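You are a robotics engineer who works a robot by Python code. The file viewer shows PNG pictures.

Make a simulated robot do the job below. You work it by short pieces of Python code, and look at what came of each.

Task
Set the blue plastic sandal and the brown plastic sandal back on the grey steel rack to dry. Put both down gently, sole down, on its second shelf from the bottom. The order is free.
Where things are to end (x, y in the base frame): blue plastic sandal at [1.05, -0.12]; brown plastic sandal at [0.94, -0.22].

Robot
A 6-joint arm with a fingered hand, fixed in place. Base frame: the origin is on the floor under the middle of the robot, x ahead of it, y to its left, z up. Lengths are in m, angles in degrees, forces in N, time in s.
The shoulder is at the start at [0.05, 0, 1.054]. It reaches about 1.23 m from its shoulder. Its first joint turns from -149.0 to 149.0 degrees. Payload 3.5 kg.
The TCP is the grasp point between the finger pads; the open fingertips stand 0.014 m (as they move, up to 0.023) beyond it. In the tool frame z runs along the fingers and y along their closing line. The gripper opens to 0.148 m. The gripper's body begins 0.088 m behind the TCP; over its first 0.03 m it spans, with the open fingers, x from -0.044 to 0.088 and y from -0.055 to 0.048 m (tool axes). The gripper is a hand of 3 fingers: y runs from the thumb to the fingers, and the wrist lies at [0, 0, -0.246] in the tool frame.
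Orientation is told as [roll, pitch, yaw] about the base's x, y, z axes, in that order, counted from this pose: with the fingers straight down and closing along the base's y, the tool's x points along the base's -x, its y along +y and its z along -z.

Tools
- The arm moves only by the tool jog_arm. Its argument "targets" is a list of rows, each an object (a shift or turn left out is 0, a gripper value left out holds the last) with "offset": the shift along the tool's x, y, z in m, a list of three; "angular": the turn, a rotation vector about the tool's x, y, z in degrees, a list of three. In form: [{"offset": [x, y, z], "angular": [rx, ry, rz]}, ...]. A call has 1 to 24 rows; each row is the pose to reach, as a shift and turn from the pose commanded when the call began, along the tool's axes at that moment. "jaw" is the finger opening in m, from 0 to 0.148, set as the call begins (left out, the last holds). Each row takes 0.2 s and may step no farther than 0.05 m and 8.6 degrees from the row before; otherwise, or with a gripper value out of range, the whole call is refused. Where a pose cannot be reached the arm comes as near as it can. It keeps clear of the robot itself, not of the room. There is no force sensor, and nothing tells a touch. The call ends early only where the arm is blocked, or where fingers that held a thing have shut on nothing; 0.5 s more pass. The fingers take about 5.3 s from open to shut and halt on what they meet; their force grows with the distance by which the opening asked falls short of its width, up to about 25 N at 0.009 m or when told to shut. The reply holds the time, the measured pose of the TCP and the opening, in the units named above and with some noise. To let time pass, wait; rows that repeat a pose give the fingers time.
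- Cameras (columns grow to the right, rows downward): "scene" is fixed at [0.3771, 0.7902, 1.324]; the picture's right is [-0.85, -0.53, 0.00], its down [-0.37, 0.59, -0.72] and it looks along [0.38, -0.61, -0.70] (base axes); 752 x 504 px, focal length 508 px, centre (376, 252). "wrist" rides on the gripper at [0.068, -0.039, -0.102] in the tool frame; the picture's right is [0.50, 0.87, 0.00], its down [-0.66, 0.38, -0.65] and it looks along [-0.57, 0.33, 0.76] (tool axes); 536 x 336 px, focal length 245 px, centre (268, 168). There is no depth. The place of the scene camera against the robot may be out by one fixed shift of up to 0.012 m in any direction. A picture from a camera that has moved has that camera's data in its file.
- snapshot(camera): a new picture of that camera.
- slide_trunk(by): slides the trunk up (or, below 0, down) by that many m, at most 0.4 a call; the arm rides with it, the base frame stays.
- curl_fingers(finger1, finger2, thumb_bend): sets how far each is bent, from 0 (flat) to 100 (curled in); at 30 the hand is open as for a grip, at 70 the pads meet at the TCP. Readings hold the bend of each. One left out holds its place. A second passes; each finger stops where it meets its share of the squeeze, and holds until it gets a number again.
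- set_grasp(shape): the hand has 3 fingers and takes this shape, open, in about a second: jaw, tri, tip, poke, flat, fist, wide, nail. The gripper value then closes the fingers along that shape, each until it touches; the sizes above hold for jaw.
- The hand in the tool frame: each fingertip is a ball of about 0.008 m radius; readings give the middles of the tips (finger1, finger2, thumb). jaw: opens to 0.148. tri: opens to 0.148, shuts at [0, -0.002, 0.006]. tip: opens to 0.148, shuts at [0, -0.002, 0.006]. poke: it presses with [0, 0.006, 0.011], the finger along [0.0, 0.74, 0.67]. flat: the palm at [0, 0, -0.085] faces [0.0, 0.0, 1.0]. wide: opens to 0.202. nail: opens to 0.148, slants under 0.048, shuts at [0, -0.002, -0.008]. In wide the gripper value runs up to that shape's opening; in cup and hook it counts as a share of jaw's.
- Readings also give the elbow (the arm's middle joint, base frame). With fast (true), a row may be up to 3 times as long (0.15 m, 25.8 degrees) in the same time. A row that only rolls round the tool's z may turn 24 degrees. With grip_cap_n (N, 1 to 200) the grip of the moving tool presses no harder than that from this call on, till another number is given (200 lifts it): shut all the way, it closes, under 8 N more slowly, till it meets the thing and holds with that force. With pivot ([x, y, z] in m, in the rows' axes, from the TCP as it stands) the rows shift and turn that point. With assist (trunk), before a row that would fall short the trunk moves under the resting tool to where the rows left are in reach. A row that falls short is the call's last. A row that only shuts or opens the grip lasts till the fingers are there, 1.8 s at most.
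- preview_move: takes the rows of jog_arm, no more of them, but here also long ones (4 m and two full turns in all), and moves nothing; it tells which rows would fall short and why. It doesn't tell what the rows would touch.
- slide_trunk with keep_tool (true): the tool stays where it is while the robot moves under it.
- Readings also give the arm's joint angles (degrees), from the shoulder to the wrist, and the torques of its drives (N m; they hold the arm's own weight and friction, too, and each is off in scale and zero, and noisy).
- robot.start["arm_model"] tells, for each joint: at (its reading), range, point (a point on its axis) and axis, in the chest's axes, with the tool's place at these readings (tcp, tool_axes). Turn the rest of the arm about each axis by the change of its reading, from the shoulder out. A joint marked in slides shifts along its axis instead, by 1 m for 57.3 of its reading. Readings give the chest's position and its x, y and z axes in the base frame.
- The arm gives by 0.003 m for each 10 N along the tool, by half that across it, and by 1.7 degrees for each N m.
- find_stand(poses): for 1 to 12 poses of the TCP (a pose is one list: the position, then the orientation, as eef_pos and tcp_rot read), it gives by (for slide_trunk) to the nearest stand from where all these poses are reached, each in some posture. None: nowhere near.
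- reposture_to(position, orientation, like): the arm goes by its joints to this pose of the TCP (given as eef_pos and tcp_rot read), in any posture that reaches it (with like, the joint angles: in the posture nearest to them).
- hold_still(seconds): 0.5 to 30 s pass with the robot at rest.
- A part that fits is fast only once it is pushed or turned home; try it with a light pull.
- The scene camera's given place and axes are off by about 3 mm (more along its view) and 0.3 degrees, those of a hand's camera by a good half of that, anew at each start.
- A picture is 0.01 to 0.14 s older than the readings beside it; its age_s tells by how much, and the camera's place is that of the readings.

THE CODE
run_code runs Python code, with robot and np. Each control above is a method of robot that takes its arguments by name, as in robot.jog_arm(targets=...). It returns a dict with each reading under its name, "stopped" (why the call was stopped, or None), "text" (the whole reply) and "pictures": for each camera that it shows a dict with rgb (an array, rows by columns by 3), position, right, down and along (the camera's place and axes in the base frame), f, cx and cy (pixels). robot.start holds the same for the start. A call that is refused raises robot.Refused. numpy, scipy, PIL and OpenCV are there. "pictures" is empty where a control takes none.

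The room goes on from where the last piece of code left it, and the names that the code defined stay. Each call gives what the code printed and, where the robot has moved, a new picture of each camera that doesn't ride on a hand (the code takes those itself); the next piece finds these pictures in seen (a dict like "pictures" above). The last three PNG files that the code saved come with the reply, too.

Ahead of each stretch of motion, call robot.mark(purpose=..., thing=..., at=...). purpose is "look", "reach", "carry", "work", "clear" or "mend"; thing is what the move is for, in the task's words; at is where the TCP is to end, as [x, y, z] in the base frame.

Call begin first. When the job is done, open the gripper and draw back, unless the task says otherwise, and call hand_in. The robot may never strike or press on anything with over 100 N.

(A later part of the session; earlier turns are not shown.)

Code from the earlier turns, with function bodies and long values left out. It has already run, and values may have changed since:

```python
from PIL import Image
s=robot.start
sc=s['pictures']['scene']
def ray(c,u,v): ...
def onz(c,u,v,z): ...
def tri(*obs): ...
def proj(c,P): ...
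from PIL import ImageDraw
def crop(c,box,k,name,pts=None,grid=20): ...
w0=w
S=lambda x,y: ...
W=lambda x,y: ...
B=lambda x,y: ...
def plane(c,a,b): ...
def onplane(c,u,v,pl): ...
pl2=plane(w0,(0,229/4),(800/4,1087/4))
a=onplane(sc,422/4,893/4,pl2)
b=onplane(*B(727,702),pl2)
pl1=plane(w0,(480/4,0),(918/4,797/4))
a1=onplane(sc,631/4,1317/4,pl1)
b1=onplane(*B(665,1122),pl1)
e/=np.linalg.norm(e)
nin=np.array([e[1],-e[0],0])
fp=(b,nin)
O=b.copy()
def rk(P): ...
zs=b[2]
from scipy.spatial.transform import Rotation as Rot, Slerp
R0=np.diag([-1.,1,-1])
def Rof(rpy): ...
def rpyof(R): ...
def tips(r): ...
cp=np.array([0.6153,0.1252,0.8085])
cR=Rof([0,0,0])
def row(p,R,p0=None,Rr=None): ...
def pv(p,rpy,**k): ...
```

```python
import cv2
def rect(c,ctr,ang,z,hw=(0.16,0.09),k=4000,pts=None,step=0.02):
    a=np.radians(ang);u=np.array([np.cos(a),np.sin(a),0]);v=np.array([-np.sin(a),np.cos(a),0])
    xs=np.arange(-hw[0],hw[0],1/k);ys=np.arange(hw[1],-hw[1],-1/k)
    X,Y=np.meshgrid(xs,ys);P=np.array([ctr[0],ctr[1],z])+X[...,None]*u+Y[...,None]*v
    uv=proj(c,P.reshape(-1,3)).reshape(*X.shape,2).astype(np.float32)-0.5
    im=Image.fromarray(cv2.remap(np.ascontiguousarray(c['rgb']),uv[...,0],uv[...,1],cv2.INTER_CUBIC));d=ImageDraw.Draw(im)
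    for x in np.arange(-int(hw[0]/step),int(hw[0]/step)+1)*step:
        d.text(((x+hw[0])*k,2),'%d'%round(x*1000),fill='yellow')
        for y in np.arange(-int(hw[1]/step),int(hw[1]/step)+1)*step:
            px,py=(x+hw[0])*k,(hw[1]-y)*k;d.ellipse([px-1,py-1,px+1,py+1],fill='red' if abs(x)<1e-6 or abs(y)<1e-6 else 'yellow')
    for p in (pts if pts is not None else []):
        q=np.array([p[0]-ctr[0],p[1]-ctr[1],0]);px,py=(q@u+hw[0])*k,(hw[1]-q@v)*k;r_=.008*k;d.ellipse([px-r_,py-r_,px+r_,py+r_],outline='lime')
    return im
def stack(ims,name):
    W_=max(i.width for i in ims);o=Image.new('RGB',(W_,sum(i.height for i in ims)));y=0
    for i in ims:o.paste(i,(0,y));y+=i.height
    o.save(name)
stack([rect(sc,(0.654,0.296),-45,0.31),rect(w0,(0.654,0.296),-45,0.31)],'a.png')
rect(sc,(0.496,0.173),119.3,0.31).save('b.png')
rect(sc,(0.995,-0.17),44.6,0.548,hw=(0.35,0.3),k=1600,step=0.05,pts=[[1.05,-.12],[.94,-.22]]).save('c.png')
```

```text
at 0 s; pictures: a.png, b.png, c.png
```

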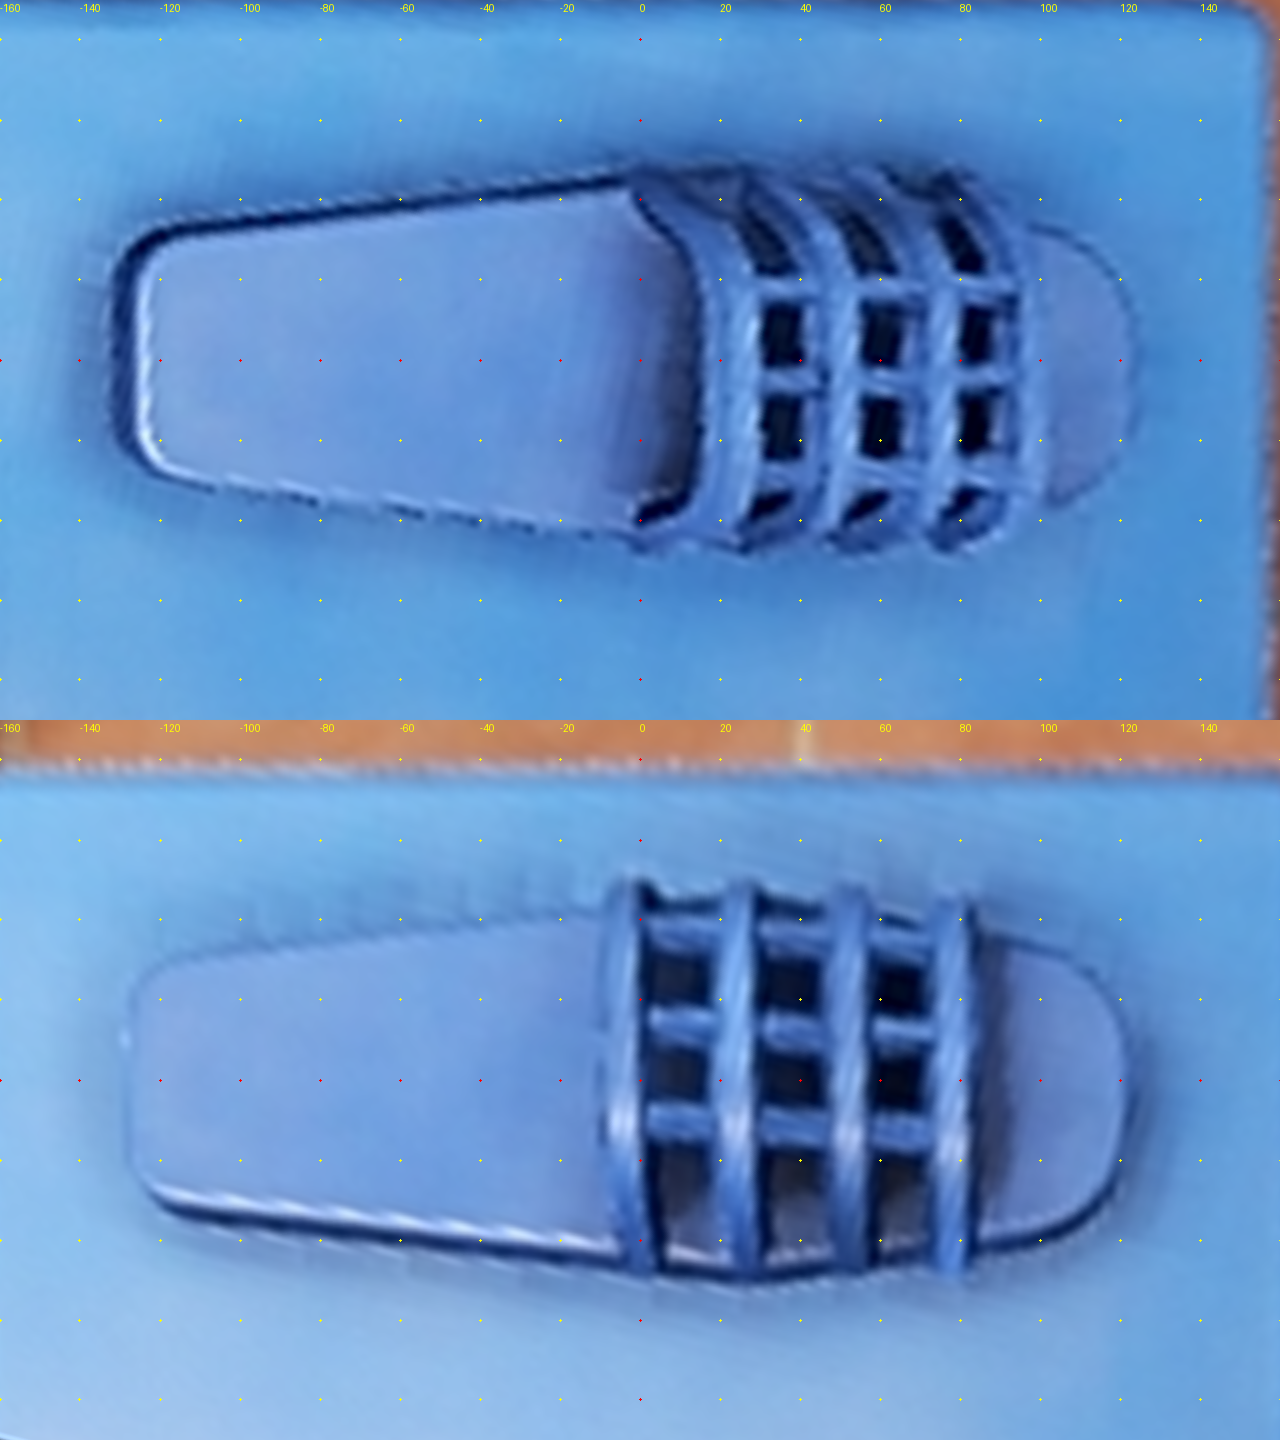

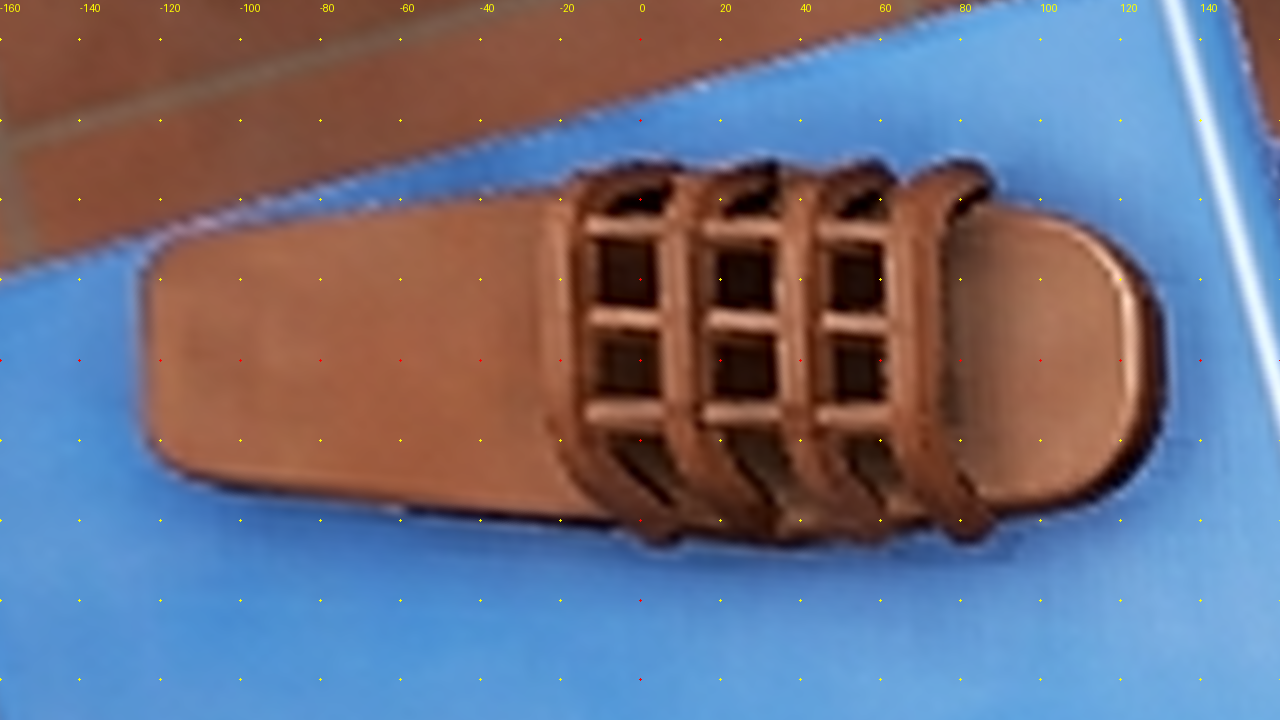

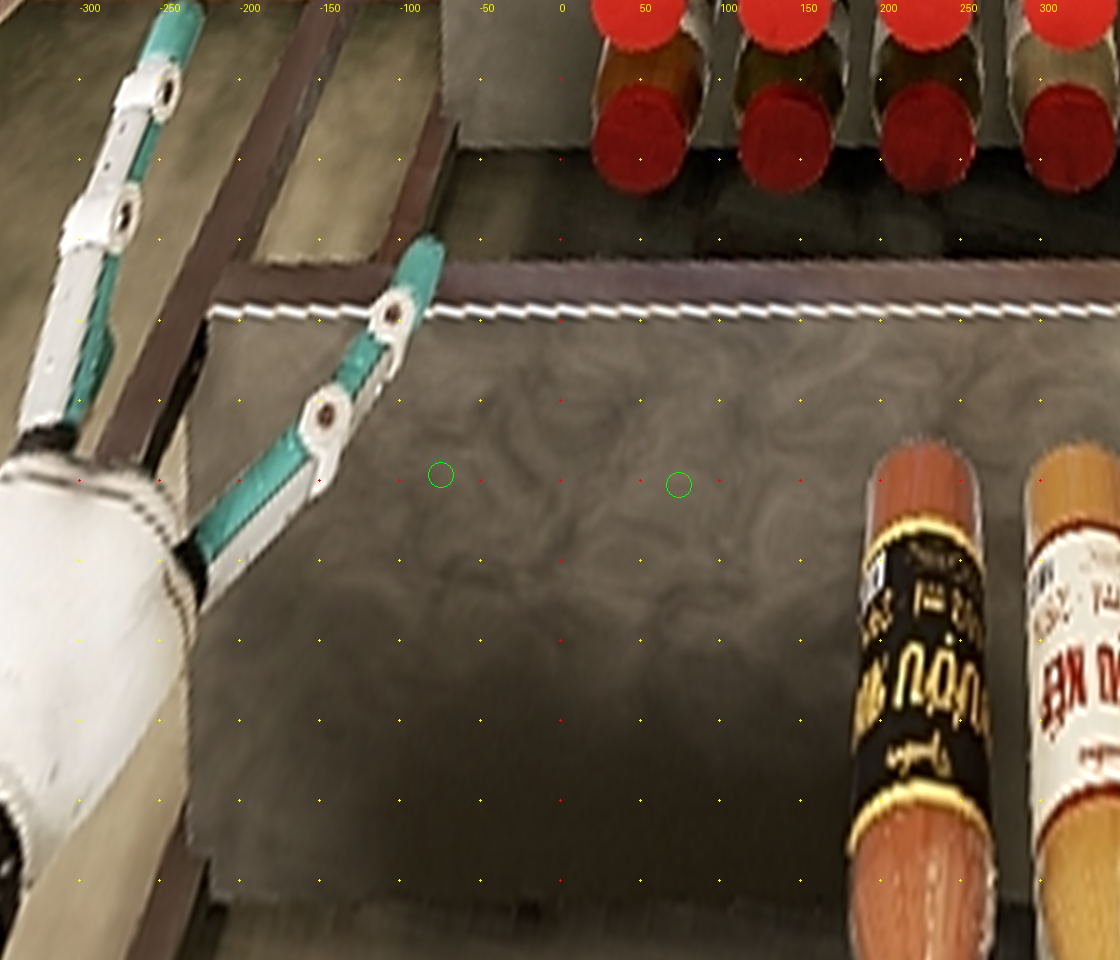

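```python
from scipy.interpolate import CubicSpline
cur=dict(p=np.array([0.6153,0.1252]),yaw=0.0)
def uv_(h): a=np.radians(h);return np.array([np.cos(a),np.sin(a)]),np.array([-np.sin(a),np.cos(a)])
def mkrows(way,yaw,vmax=0.04,wmax=8,nmin=2,yaw_end=1.0):
    P=np.array([cur['p']]+[np.array(x,float) for x in way]);d=np.r_[0,np.cumsum(np.linalg.norm(np.diff(P,axis=0),axis=1)+1e-9)]
    sp=CubicSpline(d/d[-1],P,bc_type='natural')
    n=max(nmin,int(np.ceil(1.5*d[-1]/vmax)),int(np.ceil(1.5*abs(yaw-cur['yaw'])/wmax/yaw_end)));n=min(n,24)
    sm=lambda t:3*t*t-2*t**3
    Rr=Rof([0,0,cur['yaw']]);p0=np.r_[cur['p'],0]
    return [row(np.r_[sp(sm(t)),0],Rof([0,0,cur['yaw']+(yaw-cur['yaw'])*sm(min(1,t/yaw_end))]),p0,Rr) for t in np.arange(1,n+1)/n]
def show(r): print({k:r[k] for k in('t','stopped','eef_pos','tcp_rot','gripper_width','bend','fingertips','joint angles','joint torques')})
def go(way,yaw,vmax=0.04,wmax=8,nmin=2,yaw_end=1.0,**k):
    r=robot.jog_arm(targets=mkrows(way,yaw,vmax,wmax,nmin,yaw_end),**k);cur['p']=np.array(way[-1],float);cur['yaw']=yaw;show(r);return r
def wsnap(name=None):
    c=robot.snapshot(camera='wrist')['pictures']['wrist']
    if name: Image.fromarray(c['rgb']).resize((1608,1008),Image.BICUBIC).save(name)
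    return c
Cb=np.array([0.6526,0.2974]);hb=-45.3
u,v=uv_(hb);G=Cb-0.037*u+0.015*v;print(G)
robot.mark(purpose='reach',thing='blue plastic sandal',at=[float(G[0]),float(G[1]),0.318])
r=go([G],hb+6)
w1=wsnap('a.png')
r=robot.slide_trunk(by=-0.39);show(r);r2=r
w2=wsnap('b.png')
```

```text
[0.6372 0.3343]
{'t': 2.0, 'stopped': None, 'eef_pos': [0.6369, 0.3344, 0.8079], 'tcp_rot': [-0.2, -0.1, -39.2], 'gripper_width': 0.1477, 'bend': [30.0, 30.0, 30.0], 'fingertips': [[0.071, 0.0409, 0.0057], [-0.0716, 0.0407, 0.0063], [-0.0008, -0.0818, 0.0062]], 'joint angles': [-29.7, 0.0, 7.5, 6.1, -0.1, -90.2, -21.1], 'joint torques': [0.42, 0.02, -0.54, -0.35, 0.1, 0.05, -0.03]}
{'t': 6.8, 'stopped': None, 'eef_pos': [0.6358, 0.3342, 0.4176], 'tcp_rot': [-0.1, 0.1, -39.1], 'gripper_width': 0.1477, 'bend': [30.0, 30.0, 30.0], 'fingertips': [[0.071, 0.0409, 0.0057], [-0.0716, 0.0407, 0.0063], [-0.0008, -0.0818, 0.0062]], 'joint angles': [-29.7, 0.0, 7.4, 6.0, 0.0, -90.1, -21.2], 'joint torques': [-0.06, 0.02, 0.13, 0.35, 0.01, -0.05, 0.02]}
at 7 s; pictures: scene, a.png, b.png
```

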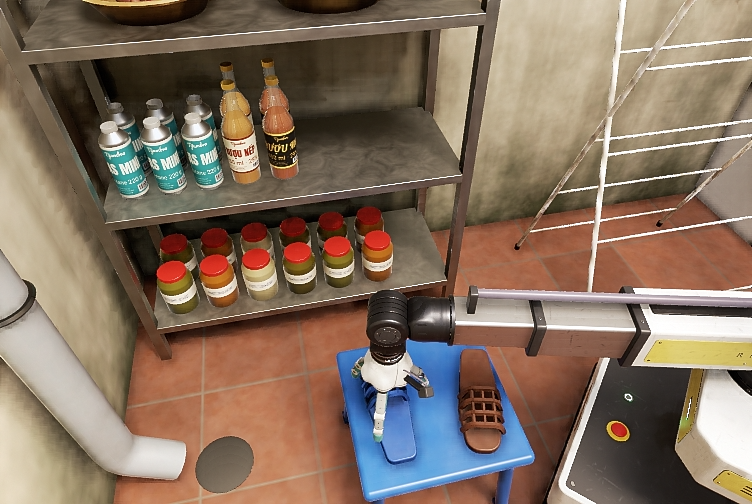

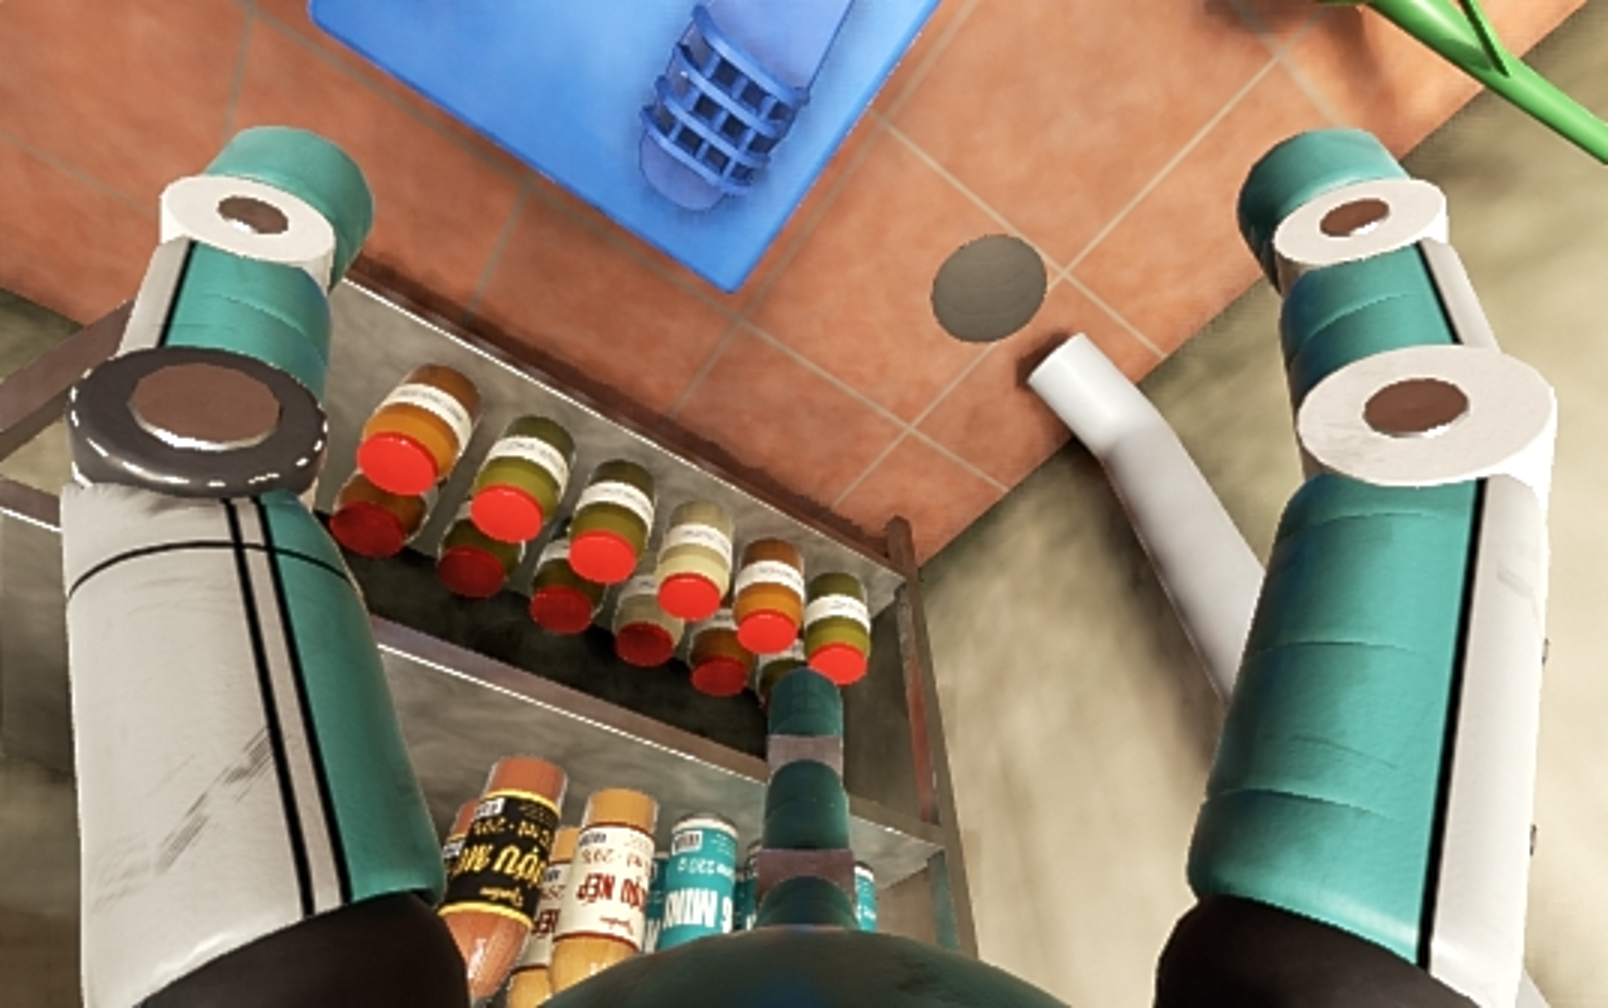

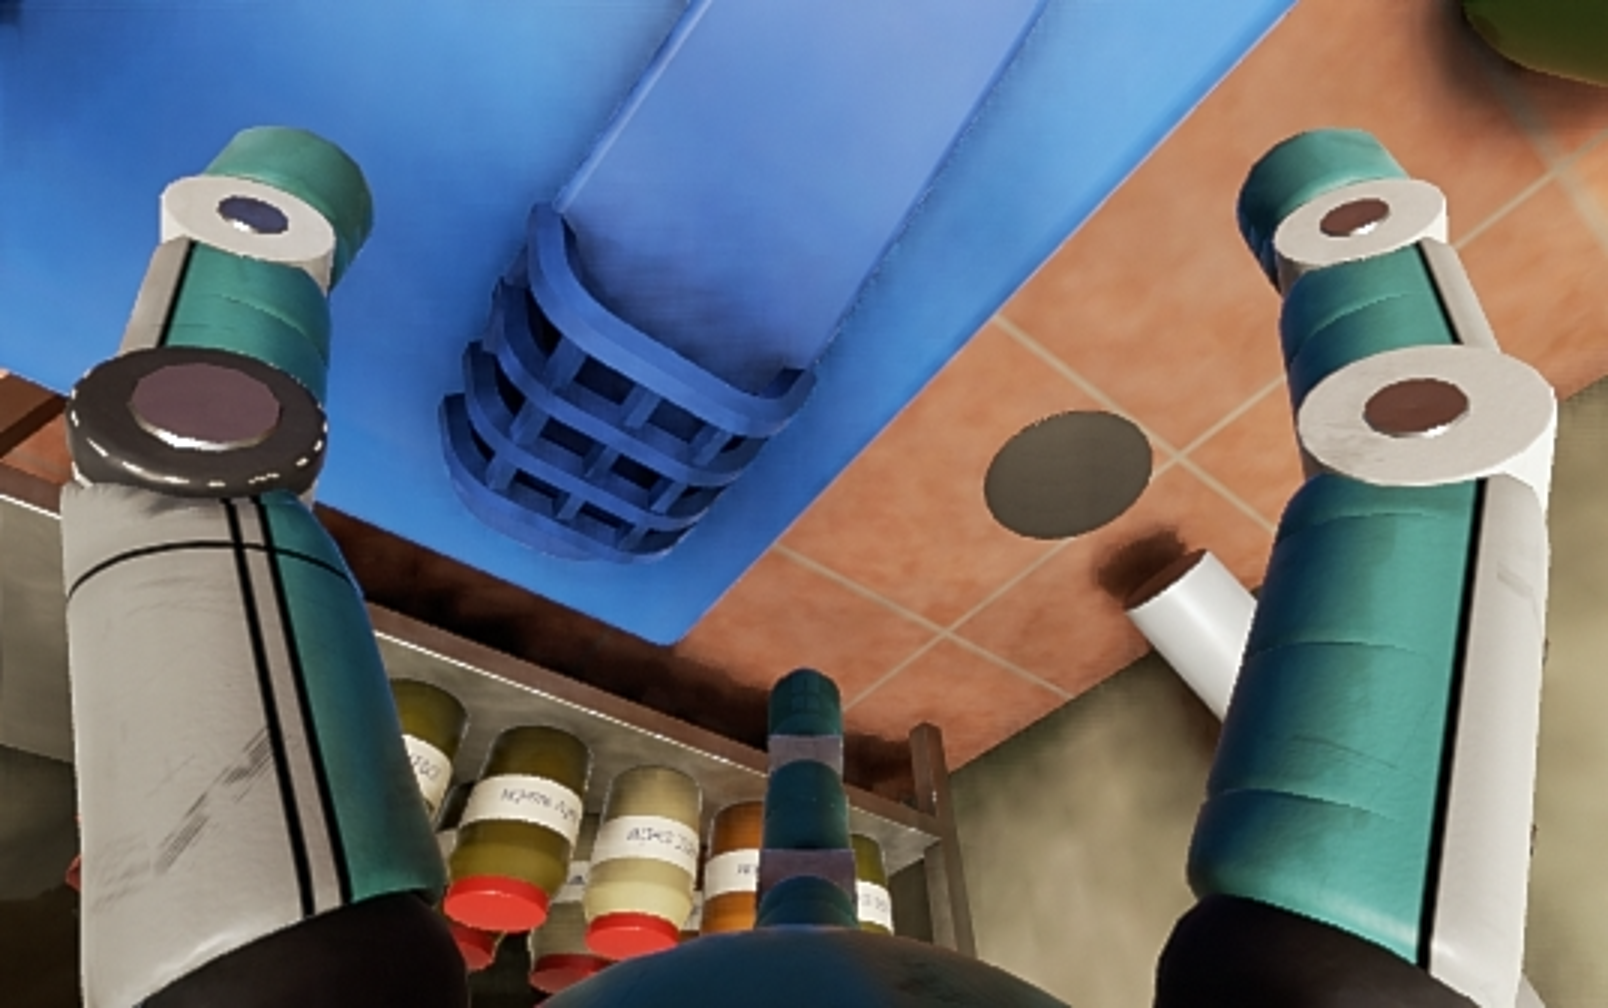

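```python
sc2=seen['scene']
from scipy import ndimage as ndi
def redc(c,u,v):
    a=c['rgb'].astype(float);m=(a[...,0]>170)&(a[...,1]<90)&(a[...,0]>2.6*a[...,1])
    L,n=ndi.label(m);l=L[int(v),int(u)];mm=ndi.binary_fill_holes(L==l);yy,xx=np.nonzero(mm);return xx.mean()+.5,yy.mean()+.5
lids={'sc':[(172,272),(214,265),(256,259),(298,253),(337,247),(377,241)],'w0':[(201,218),(188,200),(172,178),(153,151),(131,120),None],'w1':[(279,221),(255,210),(230,199),(200,186),(169,171),(132,154)]}
cams=dict(sc=sc,w0=w0,w1=w1,w2=w2)
obs={}
for k,L in lids.items():
    for i,x in enumerate(L):
        if x: obs.setdefault('lid%d'%i,{})[k]=redc(cams[k],*x)
print(obs)
def brightline(c,a,b,n=25,hw=2.5):
    g=c['rgb'].astype(float).mean(2);a=np.array(a,float);b=np.array(b,float);d=(b-a)/np.linalg.norm(b-a);nn=np.array([-d[1],d[0]]);ts=np.linspace(0,1,n);offs=[]
    o=np.linspace(-hw,hw,41)
    for t in ts:
        P=a+(b-a)*t+o[:,None]*nn;val=ndi.map_coordinates(g,[P[:,1]-.5,P[:,0]-.5],order=3);offs.append(o[np.argmax(val)])
    k=np.polyfit(ts,offs,1);print('line sd',np.std(offs-np.polyval(k,ts)).round(2),k);return a+nn*k[1],b+nn*(k[0]+k[1])
lines={'s2':{'sc':brightline(sc,(110,222.7),(400,183.5)),'w0':(brightline(w0,(2,59.5),(40,100.5))[0],brightline(w0,(115,182),(175,245.5))[1]),'w1':(brightline(w1,(2,170.5),(19,176))[0],brightline(w1,(130,216.3),(230,252))[1])},
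       's1':{'sc':brightline(sc,(162,328.5),(440,281.5)),'w0':brightline(w0,(122,3.5),(200,145)),'w1':brightline(w1,(117,94),(220,149)),'w2':brightline(w2,(128,212),(225,247))},
       's3':{'sc':brightline(sc2,(25,51.5),(480,14))}}
stack([rect(c,Cb,hb,0.31,k=3000,pts=tips(r2)) for c in (w1,w2)],'a.png')
crop(sc2,(340,270,560,460),6,'b.png',pts=list(tips(r2))+[np.array(r2['eef_pos'])+[0,0,.246]])
```

```text
{'lid0': {'sc': (np.float64(171.5831600831601), np.float64(271.9989604989605)), 'w0': (np.float64(201.65508021390374), np.float64(218.74598930481284)), 'w1': (np.float64(279.93636363636364), np.float64(220.9121212121212))}, 'lid1': {'sc': (np.float64(214.4235668789809), np.float64(265.62526539278133)), 'w0': (np.float64(188.5854700854701), np.float64(199.89743589743588)), 'w1': (np.float64(255.68421052631578), np.float64(210.46929824561403))}, 'lid2': {'sc': (np.float64(256.21674876847294), np.float64(258.85960591133005)), 'w0': (np.float64(172.3877551020408), np.float64(178.2721088435374)), 'w1': (np.float64(229.843347639485), np.float64(199.1351931330472))}, 'lid3': {'sc': (np.float64(297.5171568627451), np.float64(252.67401960784315)), 'w0': (np.float64(153.7164948453608), np.float64(151.72938144329896)), 'w1': (np.float64(200.67845117845118), np.float64(185.57407407407408))}, 'lid4': {'sc': (np.float64(337.3874345549738), np.float64(246.32460732984293)), 'w0': (np.float64(130.76589595375722), np.float64(120.09922928709057)), 'w1': (np.float64(168.95029239766083), np.float64(171.28654970760235))}, 'lid5': {'sc': (np.float64(377.91253263707574), np.float64(240.411227154047)), 'w1': (np.float64(132.72596153846155), np.float64(154.51201923076923))}}
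line sd 0.21 [ 0.1062 -0.2181]
line sd 0.07 [-0.1477  0.1088]
line sd 0.14 [ 0.8054 -0.7927]
line sd 0.1 [ 0.6438 -0.0769]
line sd 0.06 [0.2746 0.2227]
line sd 0.21 [ 0.0577 -0.3288]
line sd 0.1 [0.4177 0.3012]
line sd 0.09 [0.0646 0.4627]
line sd 0.11 [0.4662 0.0569]
line sd 0.18 [-0.2192  0.0746]
at 7 s; pictures: a.png, b.png
```

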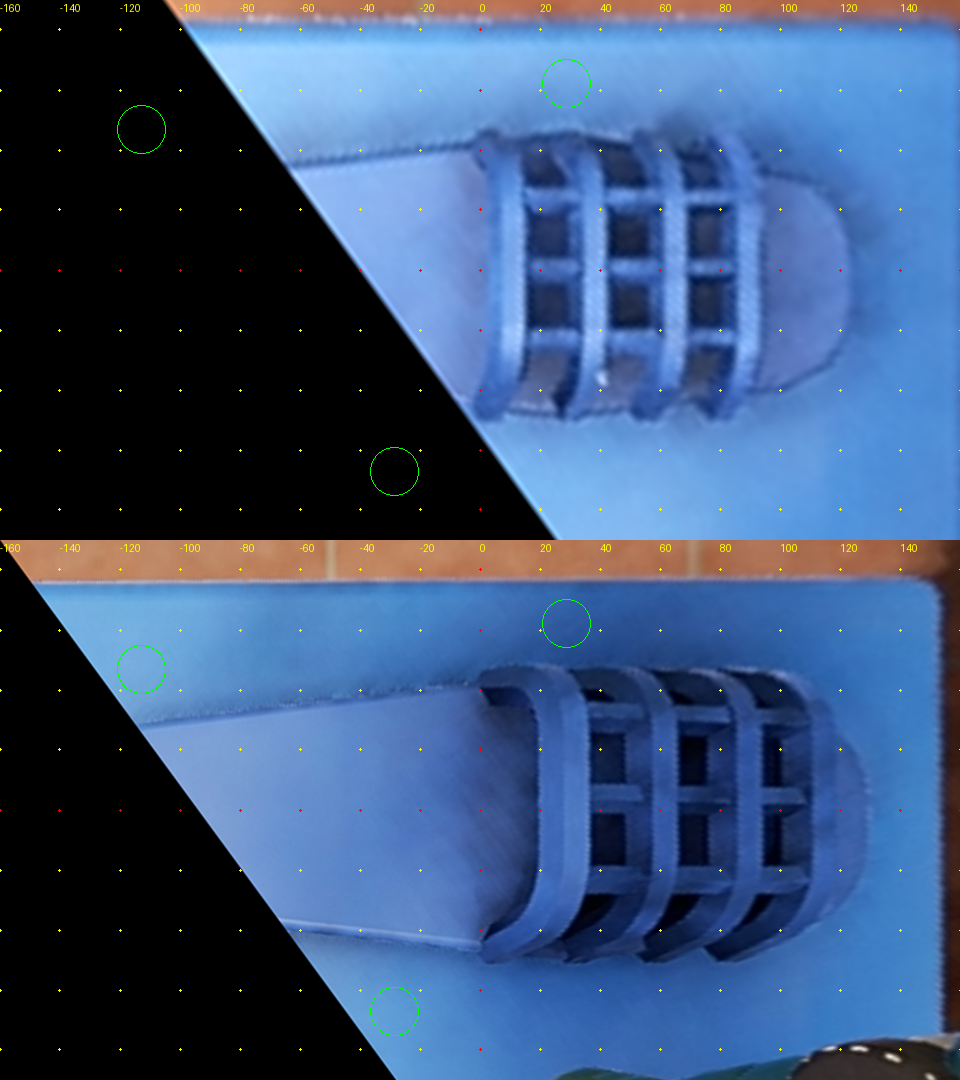

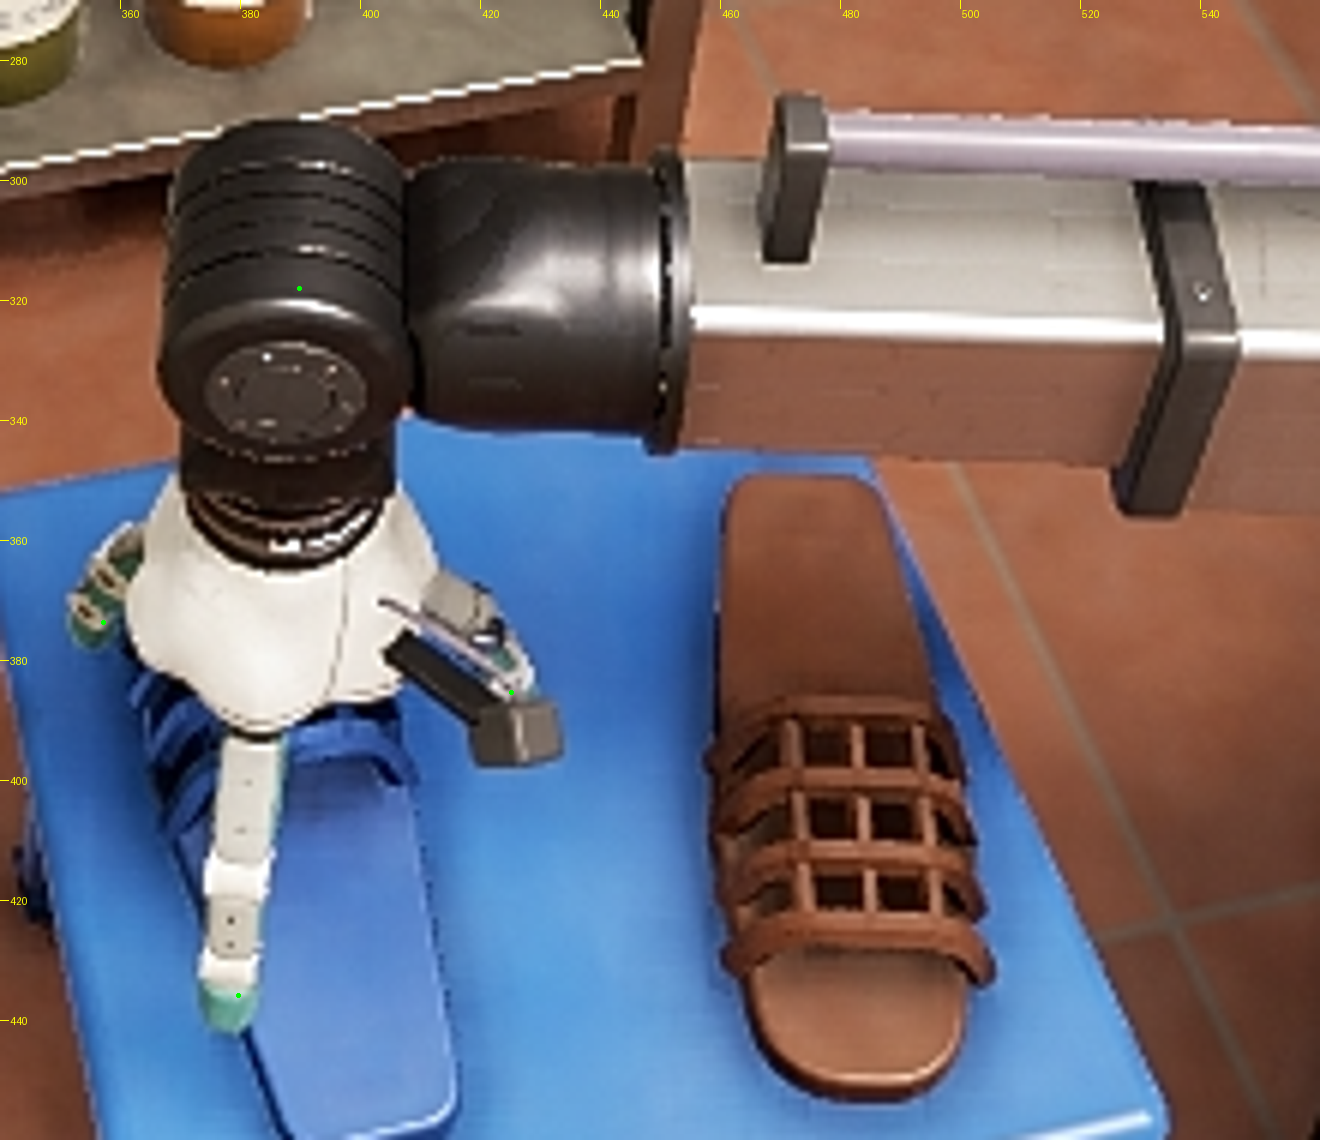

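```python
from scipy.optimize import least_squares
def drainc(c,u,v):
    a=c['rgb'].astype(float);m=(a[...,0]-a[...,1])/(a[...,0]+1)<0.22
    L,n=ndi.label(m);mm=ndi.binary_opening(L==L[int(v),int(u)],iterations=4);L,n=ndi.label(mm);yy,xx=np.nonzero(L==L[int(v),int(u)]);return xx.mean()+.5,yy.mean()+.5
obs['drain']={'sc':drainc(sc,224,464),'w0':drainc(w0,299,138),'w1':drainc(w1,330,96),'w2':drainc(w2,356,158)};print(obs['drain'])
obs['x1']={'w0':(951/3,437/3),'w1':(1065/3,275/3),'w2':(1178/3,457/3)}
obs['x2']={'w0':(766/3,477/3),'w1':(909/3,428/3),'w2':(949/3,632/3),'sc':(405/2,785/2)}
obs['x3']={'w0':(699/3,303/3),'w1':(743/3,321/3)}
floor=['drain','x1','x2','x3']
known=[(tips(s)[1],(390+182/7,90+685/7)),(tips(s)[0],(390+736/7,90+885/7)),(tips(r2)[1],(340+93/6,270+625/6)),(tips(r2)[0],(340+229/6,270+1003/6))]
def adj(c,d,dp=np.zeros(6)):
    M=np.array([c['right'],c['down'],c['along']]).T;U,_,Vt=np.linalg.svd(M);M=U@Vt;d=d+dp
    M2=M@Rot.from_rotvec(d[3:]).as_matrix();o=dict(c);o['position']=c['position']+M@d[:3];o['right'],o['down'],o['along']=M2.T;return o
def BA():
    names=list(obs);wn=[k for k in cams if k!='sc']
    x0=np.r_[np.zeros(12+6*len(wn)),[0.7627*.703+.2435*.711,np.radians(44.6),.148,.548,.948],np.concatenate([tri(*[(cams[k],*uv) for k,uv in obs[n].items()])[0] for n in names])]
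    def unpack(x):
        C={'sc':adj(sc,x[:6])}
        for i,k in enumerate(wn):C[k]=adj(cams[k],x[6:12],x[12+6*i:18+6*i])
        j=12+6*len(wn);return C,x[j:j+5],x[j+5:].reshape(-1,3)
    def f(x):
        C,L,P=unpack(x);res=[x[:3]/.007,x[3:6]/np.radians(.3),x[6:9]/.0017,x[9:12]/np.radians(.17)]
        for i in range(len(wn)):res+=[x[12+6*i:15+6*i]/.0004,x[15+6*i:18+6*i]/np.radians(.07)]
        for n,p in zip(names,P):
            for k,uv in obs[n].items():res.append((proj(C[k],p)-uv)/.45)
            if n in floor:res.append([p[2]/.002])
        for p,uv in known:res.append((proj(C['sc'],p)-uv)/.8)
        e=np.array([np.cos(L[1]),np.sin(L[1]),0]);n=np.array([e[1],-e[0],0])
        for i,nm in enumerate(('s1','s2','s3')):
            for k,pts in lines[nm].items():
                c=C[k];N=np.cross(n*L[0]+[0,0,L[2+i]]-c['position'],e);l=np.array([N@c['right'],N@c['down'],N@c['along']*c['f']]);l/=np.linalg.norm(l[:2])
                res.append([(l@[q[0]-c['cx'],q[1]-c['cy'],1])/.3 for q in pts])
        return np.concatenate(res)
    o=least_squares(f,x0,loss='soft_l1');sd=np.sqrt(np.diag(np.linalg.inv(o.jac.T@o.jac)));j=12+6*len(wn)
    print('cost',o.cost,'sc',o.x[:3],np.degrees(o.x[3:6]),'w',o.x[6:9],np.degrees(o.x[9:12]));C,L,P=unpack(o.x);print('rack',L,np.degrees(L[1]),sd[j:j+5]);print(dict(zip(names,P)))
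    return C,L,o.x
C,L,X=BA()
e=np.array([np.cos(L[1]),np.sin(L[1])]);nin=np.array([e[1],-e[0]]);print(np.array([1.05,-.12])@nin-L[0],np.array([.94,-.22])@nin-L[0])
stack([rect(C[k],Cb,hb,0.31,k=3000,hw=(.17,.09),pts=tips(r2)) for k in ('sc','w0')],'a.png')
stack([rect(C[k],Cb,hb,0.31,k=3000,hw=(.17,.09),pts=tips(r2)) for k in ('w1','w2')],'b.png')
a1=np.radians(29.7);apl=(np.array([.05,0,0]),np.array([-np.sin(a1),np.cos(a1),0]));wc=np.array(r2['eef_pos'])+[0,0,.246]
for nm,xy in dict(brTop=(778,118),brBase=(760,240),wristTop=(290,190),flange=(665,215)).items():
    P=onplane(C['sc'],340+xy[0]/6,270+xy[1]/6,apl)-wc;print(nm,P[:2]@[np.cos(a1),np.sin(a1)],P[2])
```

```text
{'sc': (np.float64(224.64279852277392), np.float64(465.3707427164547)), 'w0': (np.float64(299.6279251170047), np.float64(138.15522620904835)), 'w1': (np.float64(330.38252714708784), np.float64(95.55824284304047)), 'w2': (np.float64(356.8097036606624), np.float64(157.72835560720512))}
cost 12.632701479960094 sc [0.0032 0.0015 0.0033] [ 0.1095 -0.075  -0.1242] w [0.0008 0.0009 0.001 ] [-0.0619  0.0409  0.0401]
rack [0.7145 0.7829 0.1503 0.5496 0.9496] 44.856105633730856 [0.0029 0.0031 0.0024 0.0018 0.0018]
{'lid0': array([1.3828, 0.2601, 0.2905]), 'lid1': array([1.3   , 0.1772, 0.29  ]), 'lid2': array([1.2182, 0.0938, 0.2908]), 'lid3': array([1.1333, 0.0104, 0.2909]), 'lid4': array([ 1.0503, -0.0725,  0.2917]), 'lid5': array([ 0.954 , -0.1439,  0.3067]), 'drain': array([ 1.0088,  0.5188, -0.001 ]), 'x1': array([ 1.0046,  0.6113, -0.0007]), 'x2': array([1.2127, 0.4001, 0.0013]), 'x3': array([ 1.0007,  0.1895, -0.0003])}
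0.11113500836326884 0.10443689085677366
brTop -0.12257642951948224 0.07669961992424656
brBase -0.12403634983929276 0.02824449194696599
wristTop 0.0009408594552816012 0.04214329199510436
flange -0.09800455815995336 0.03715549393163409
at 7 s; pictures: a.png, b.png
```

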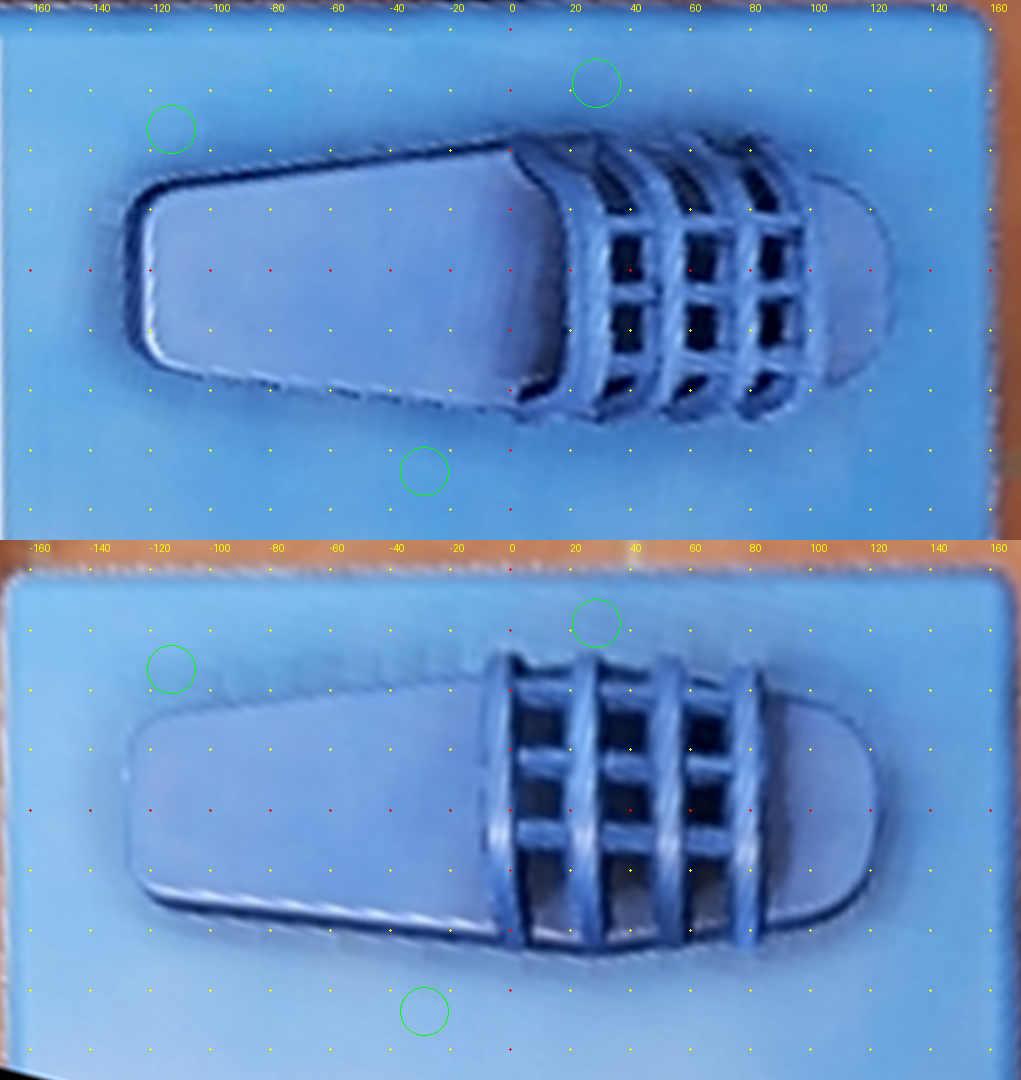

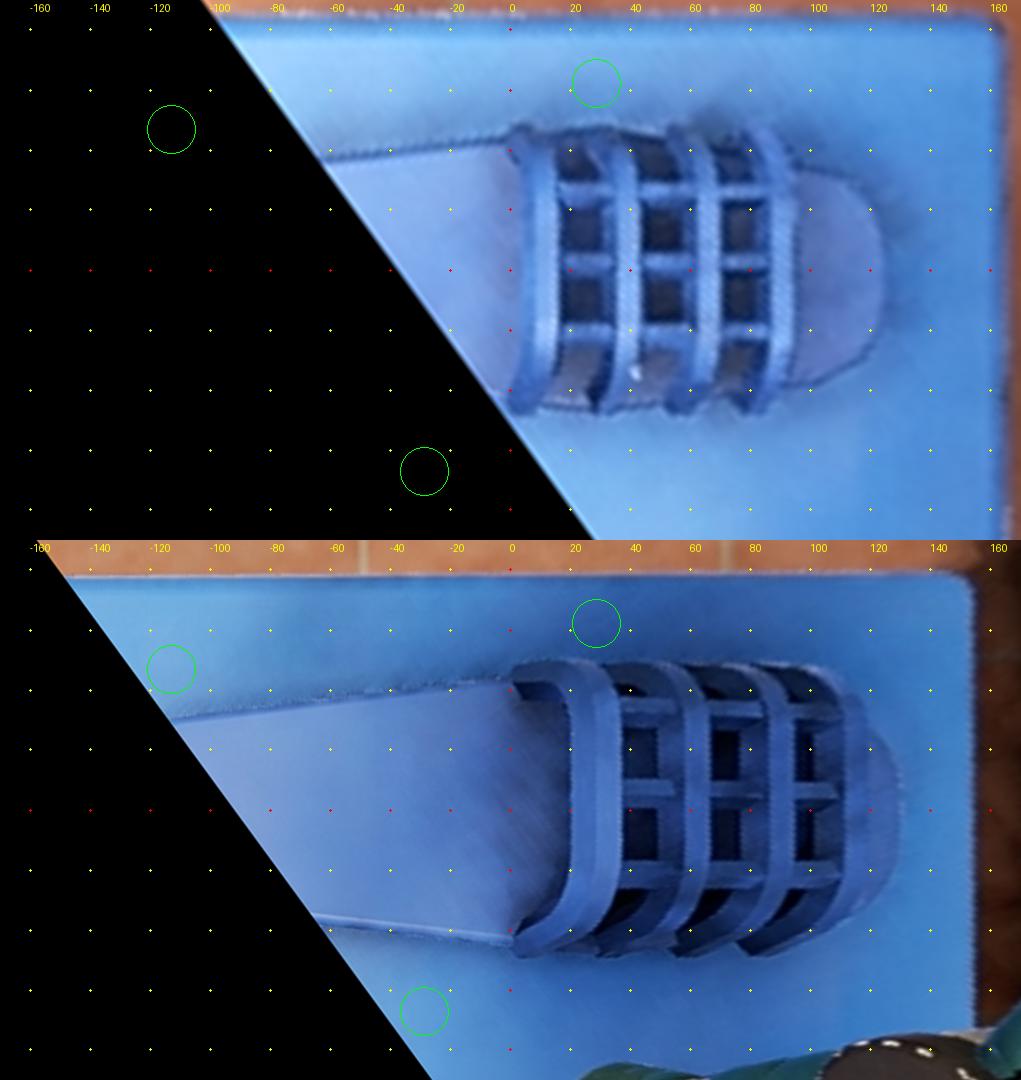

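```python
robot.mark(purpose='reach',thing='blue plastic sandal',at=[float(G[0]),float(G[1]),0.322])
r=robot.slide_trunk(by=-0.0958);show(r)
w3=wsnap('a.png')
Z=dict(offset=[0,0,0],angular=[0,0,0])
r=robot.jog_arm(targets=[Z],jaw=0.0,grip_cap_n=15);show(r);r4=r
w4=wsnap('b.png')
rect(adj(w4,X[6:12]),Cb,hb,0.318,k=3000,hw=(.17,.09),pts=tips(r)).save('c.png')
```

```text
{'t': 8.5, 'stopped': None, 'eef_pos': [0.6367, 0.334, 0.3226], 'tcp_rot': [-0.1, 0.1, -39.1], 'gripper_width': 0.1477, 'bend': [30.0, 30.0, 30.0], 'fingertips': [[0.071, 0.0409, 0.0057], [-0.0716, 0.0407, 0.0063], [-0.0008, -0.0818, 0.0062]], 'joint angles': [-29.7, 0.0, 7.4, 6.1, 0.0, -90.1, -21.2], 'joint torques': [-0.05, 0.02, 0.12, 0.07, 0.01, -0.04, 0.01]}
{'t': 12.0, 'stopped': None, 'eef_pos': [0.6367, 0.334, 0.3225], 'tcp_rot': [-0.1, 0.1, -39.1], 'gripper_width': 0.0893, 'bend': [52.0, 46.0, 42.0], 'fingertips': [[0.0338, 0.0241, 0.005], [-0.0425, 0.0323, 0.0061], [-0.0005, -0.0651, 0.005]], 'joint angles': [-29.7, 0.0, 7.4, 6.0, 0.0, -90.1, -21.2], 'joint torques': [0.15, 0.02, -0.43, -0.07, -0.02, -0.05, -0.02]}
at 12 s; pictures: scene, a.png, b.png, c.png
```

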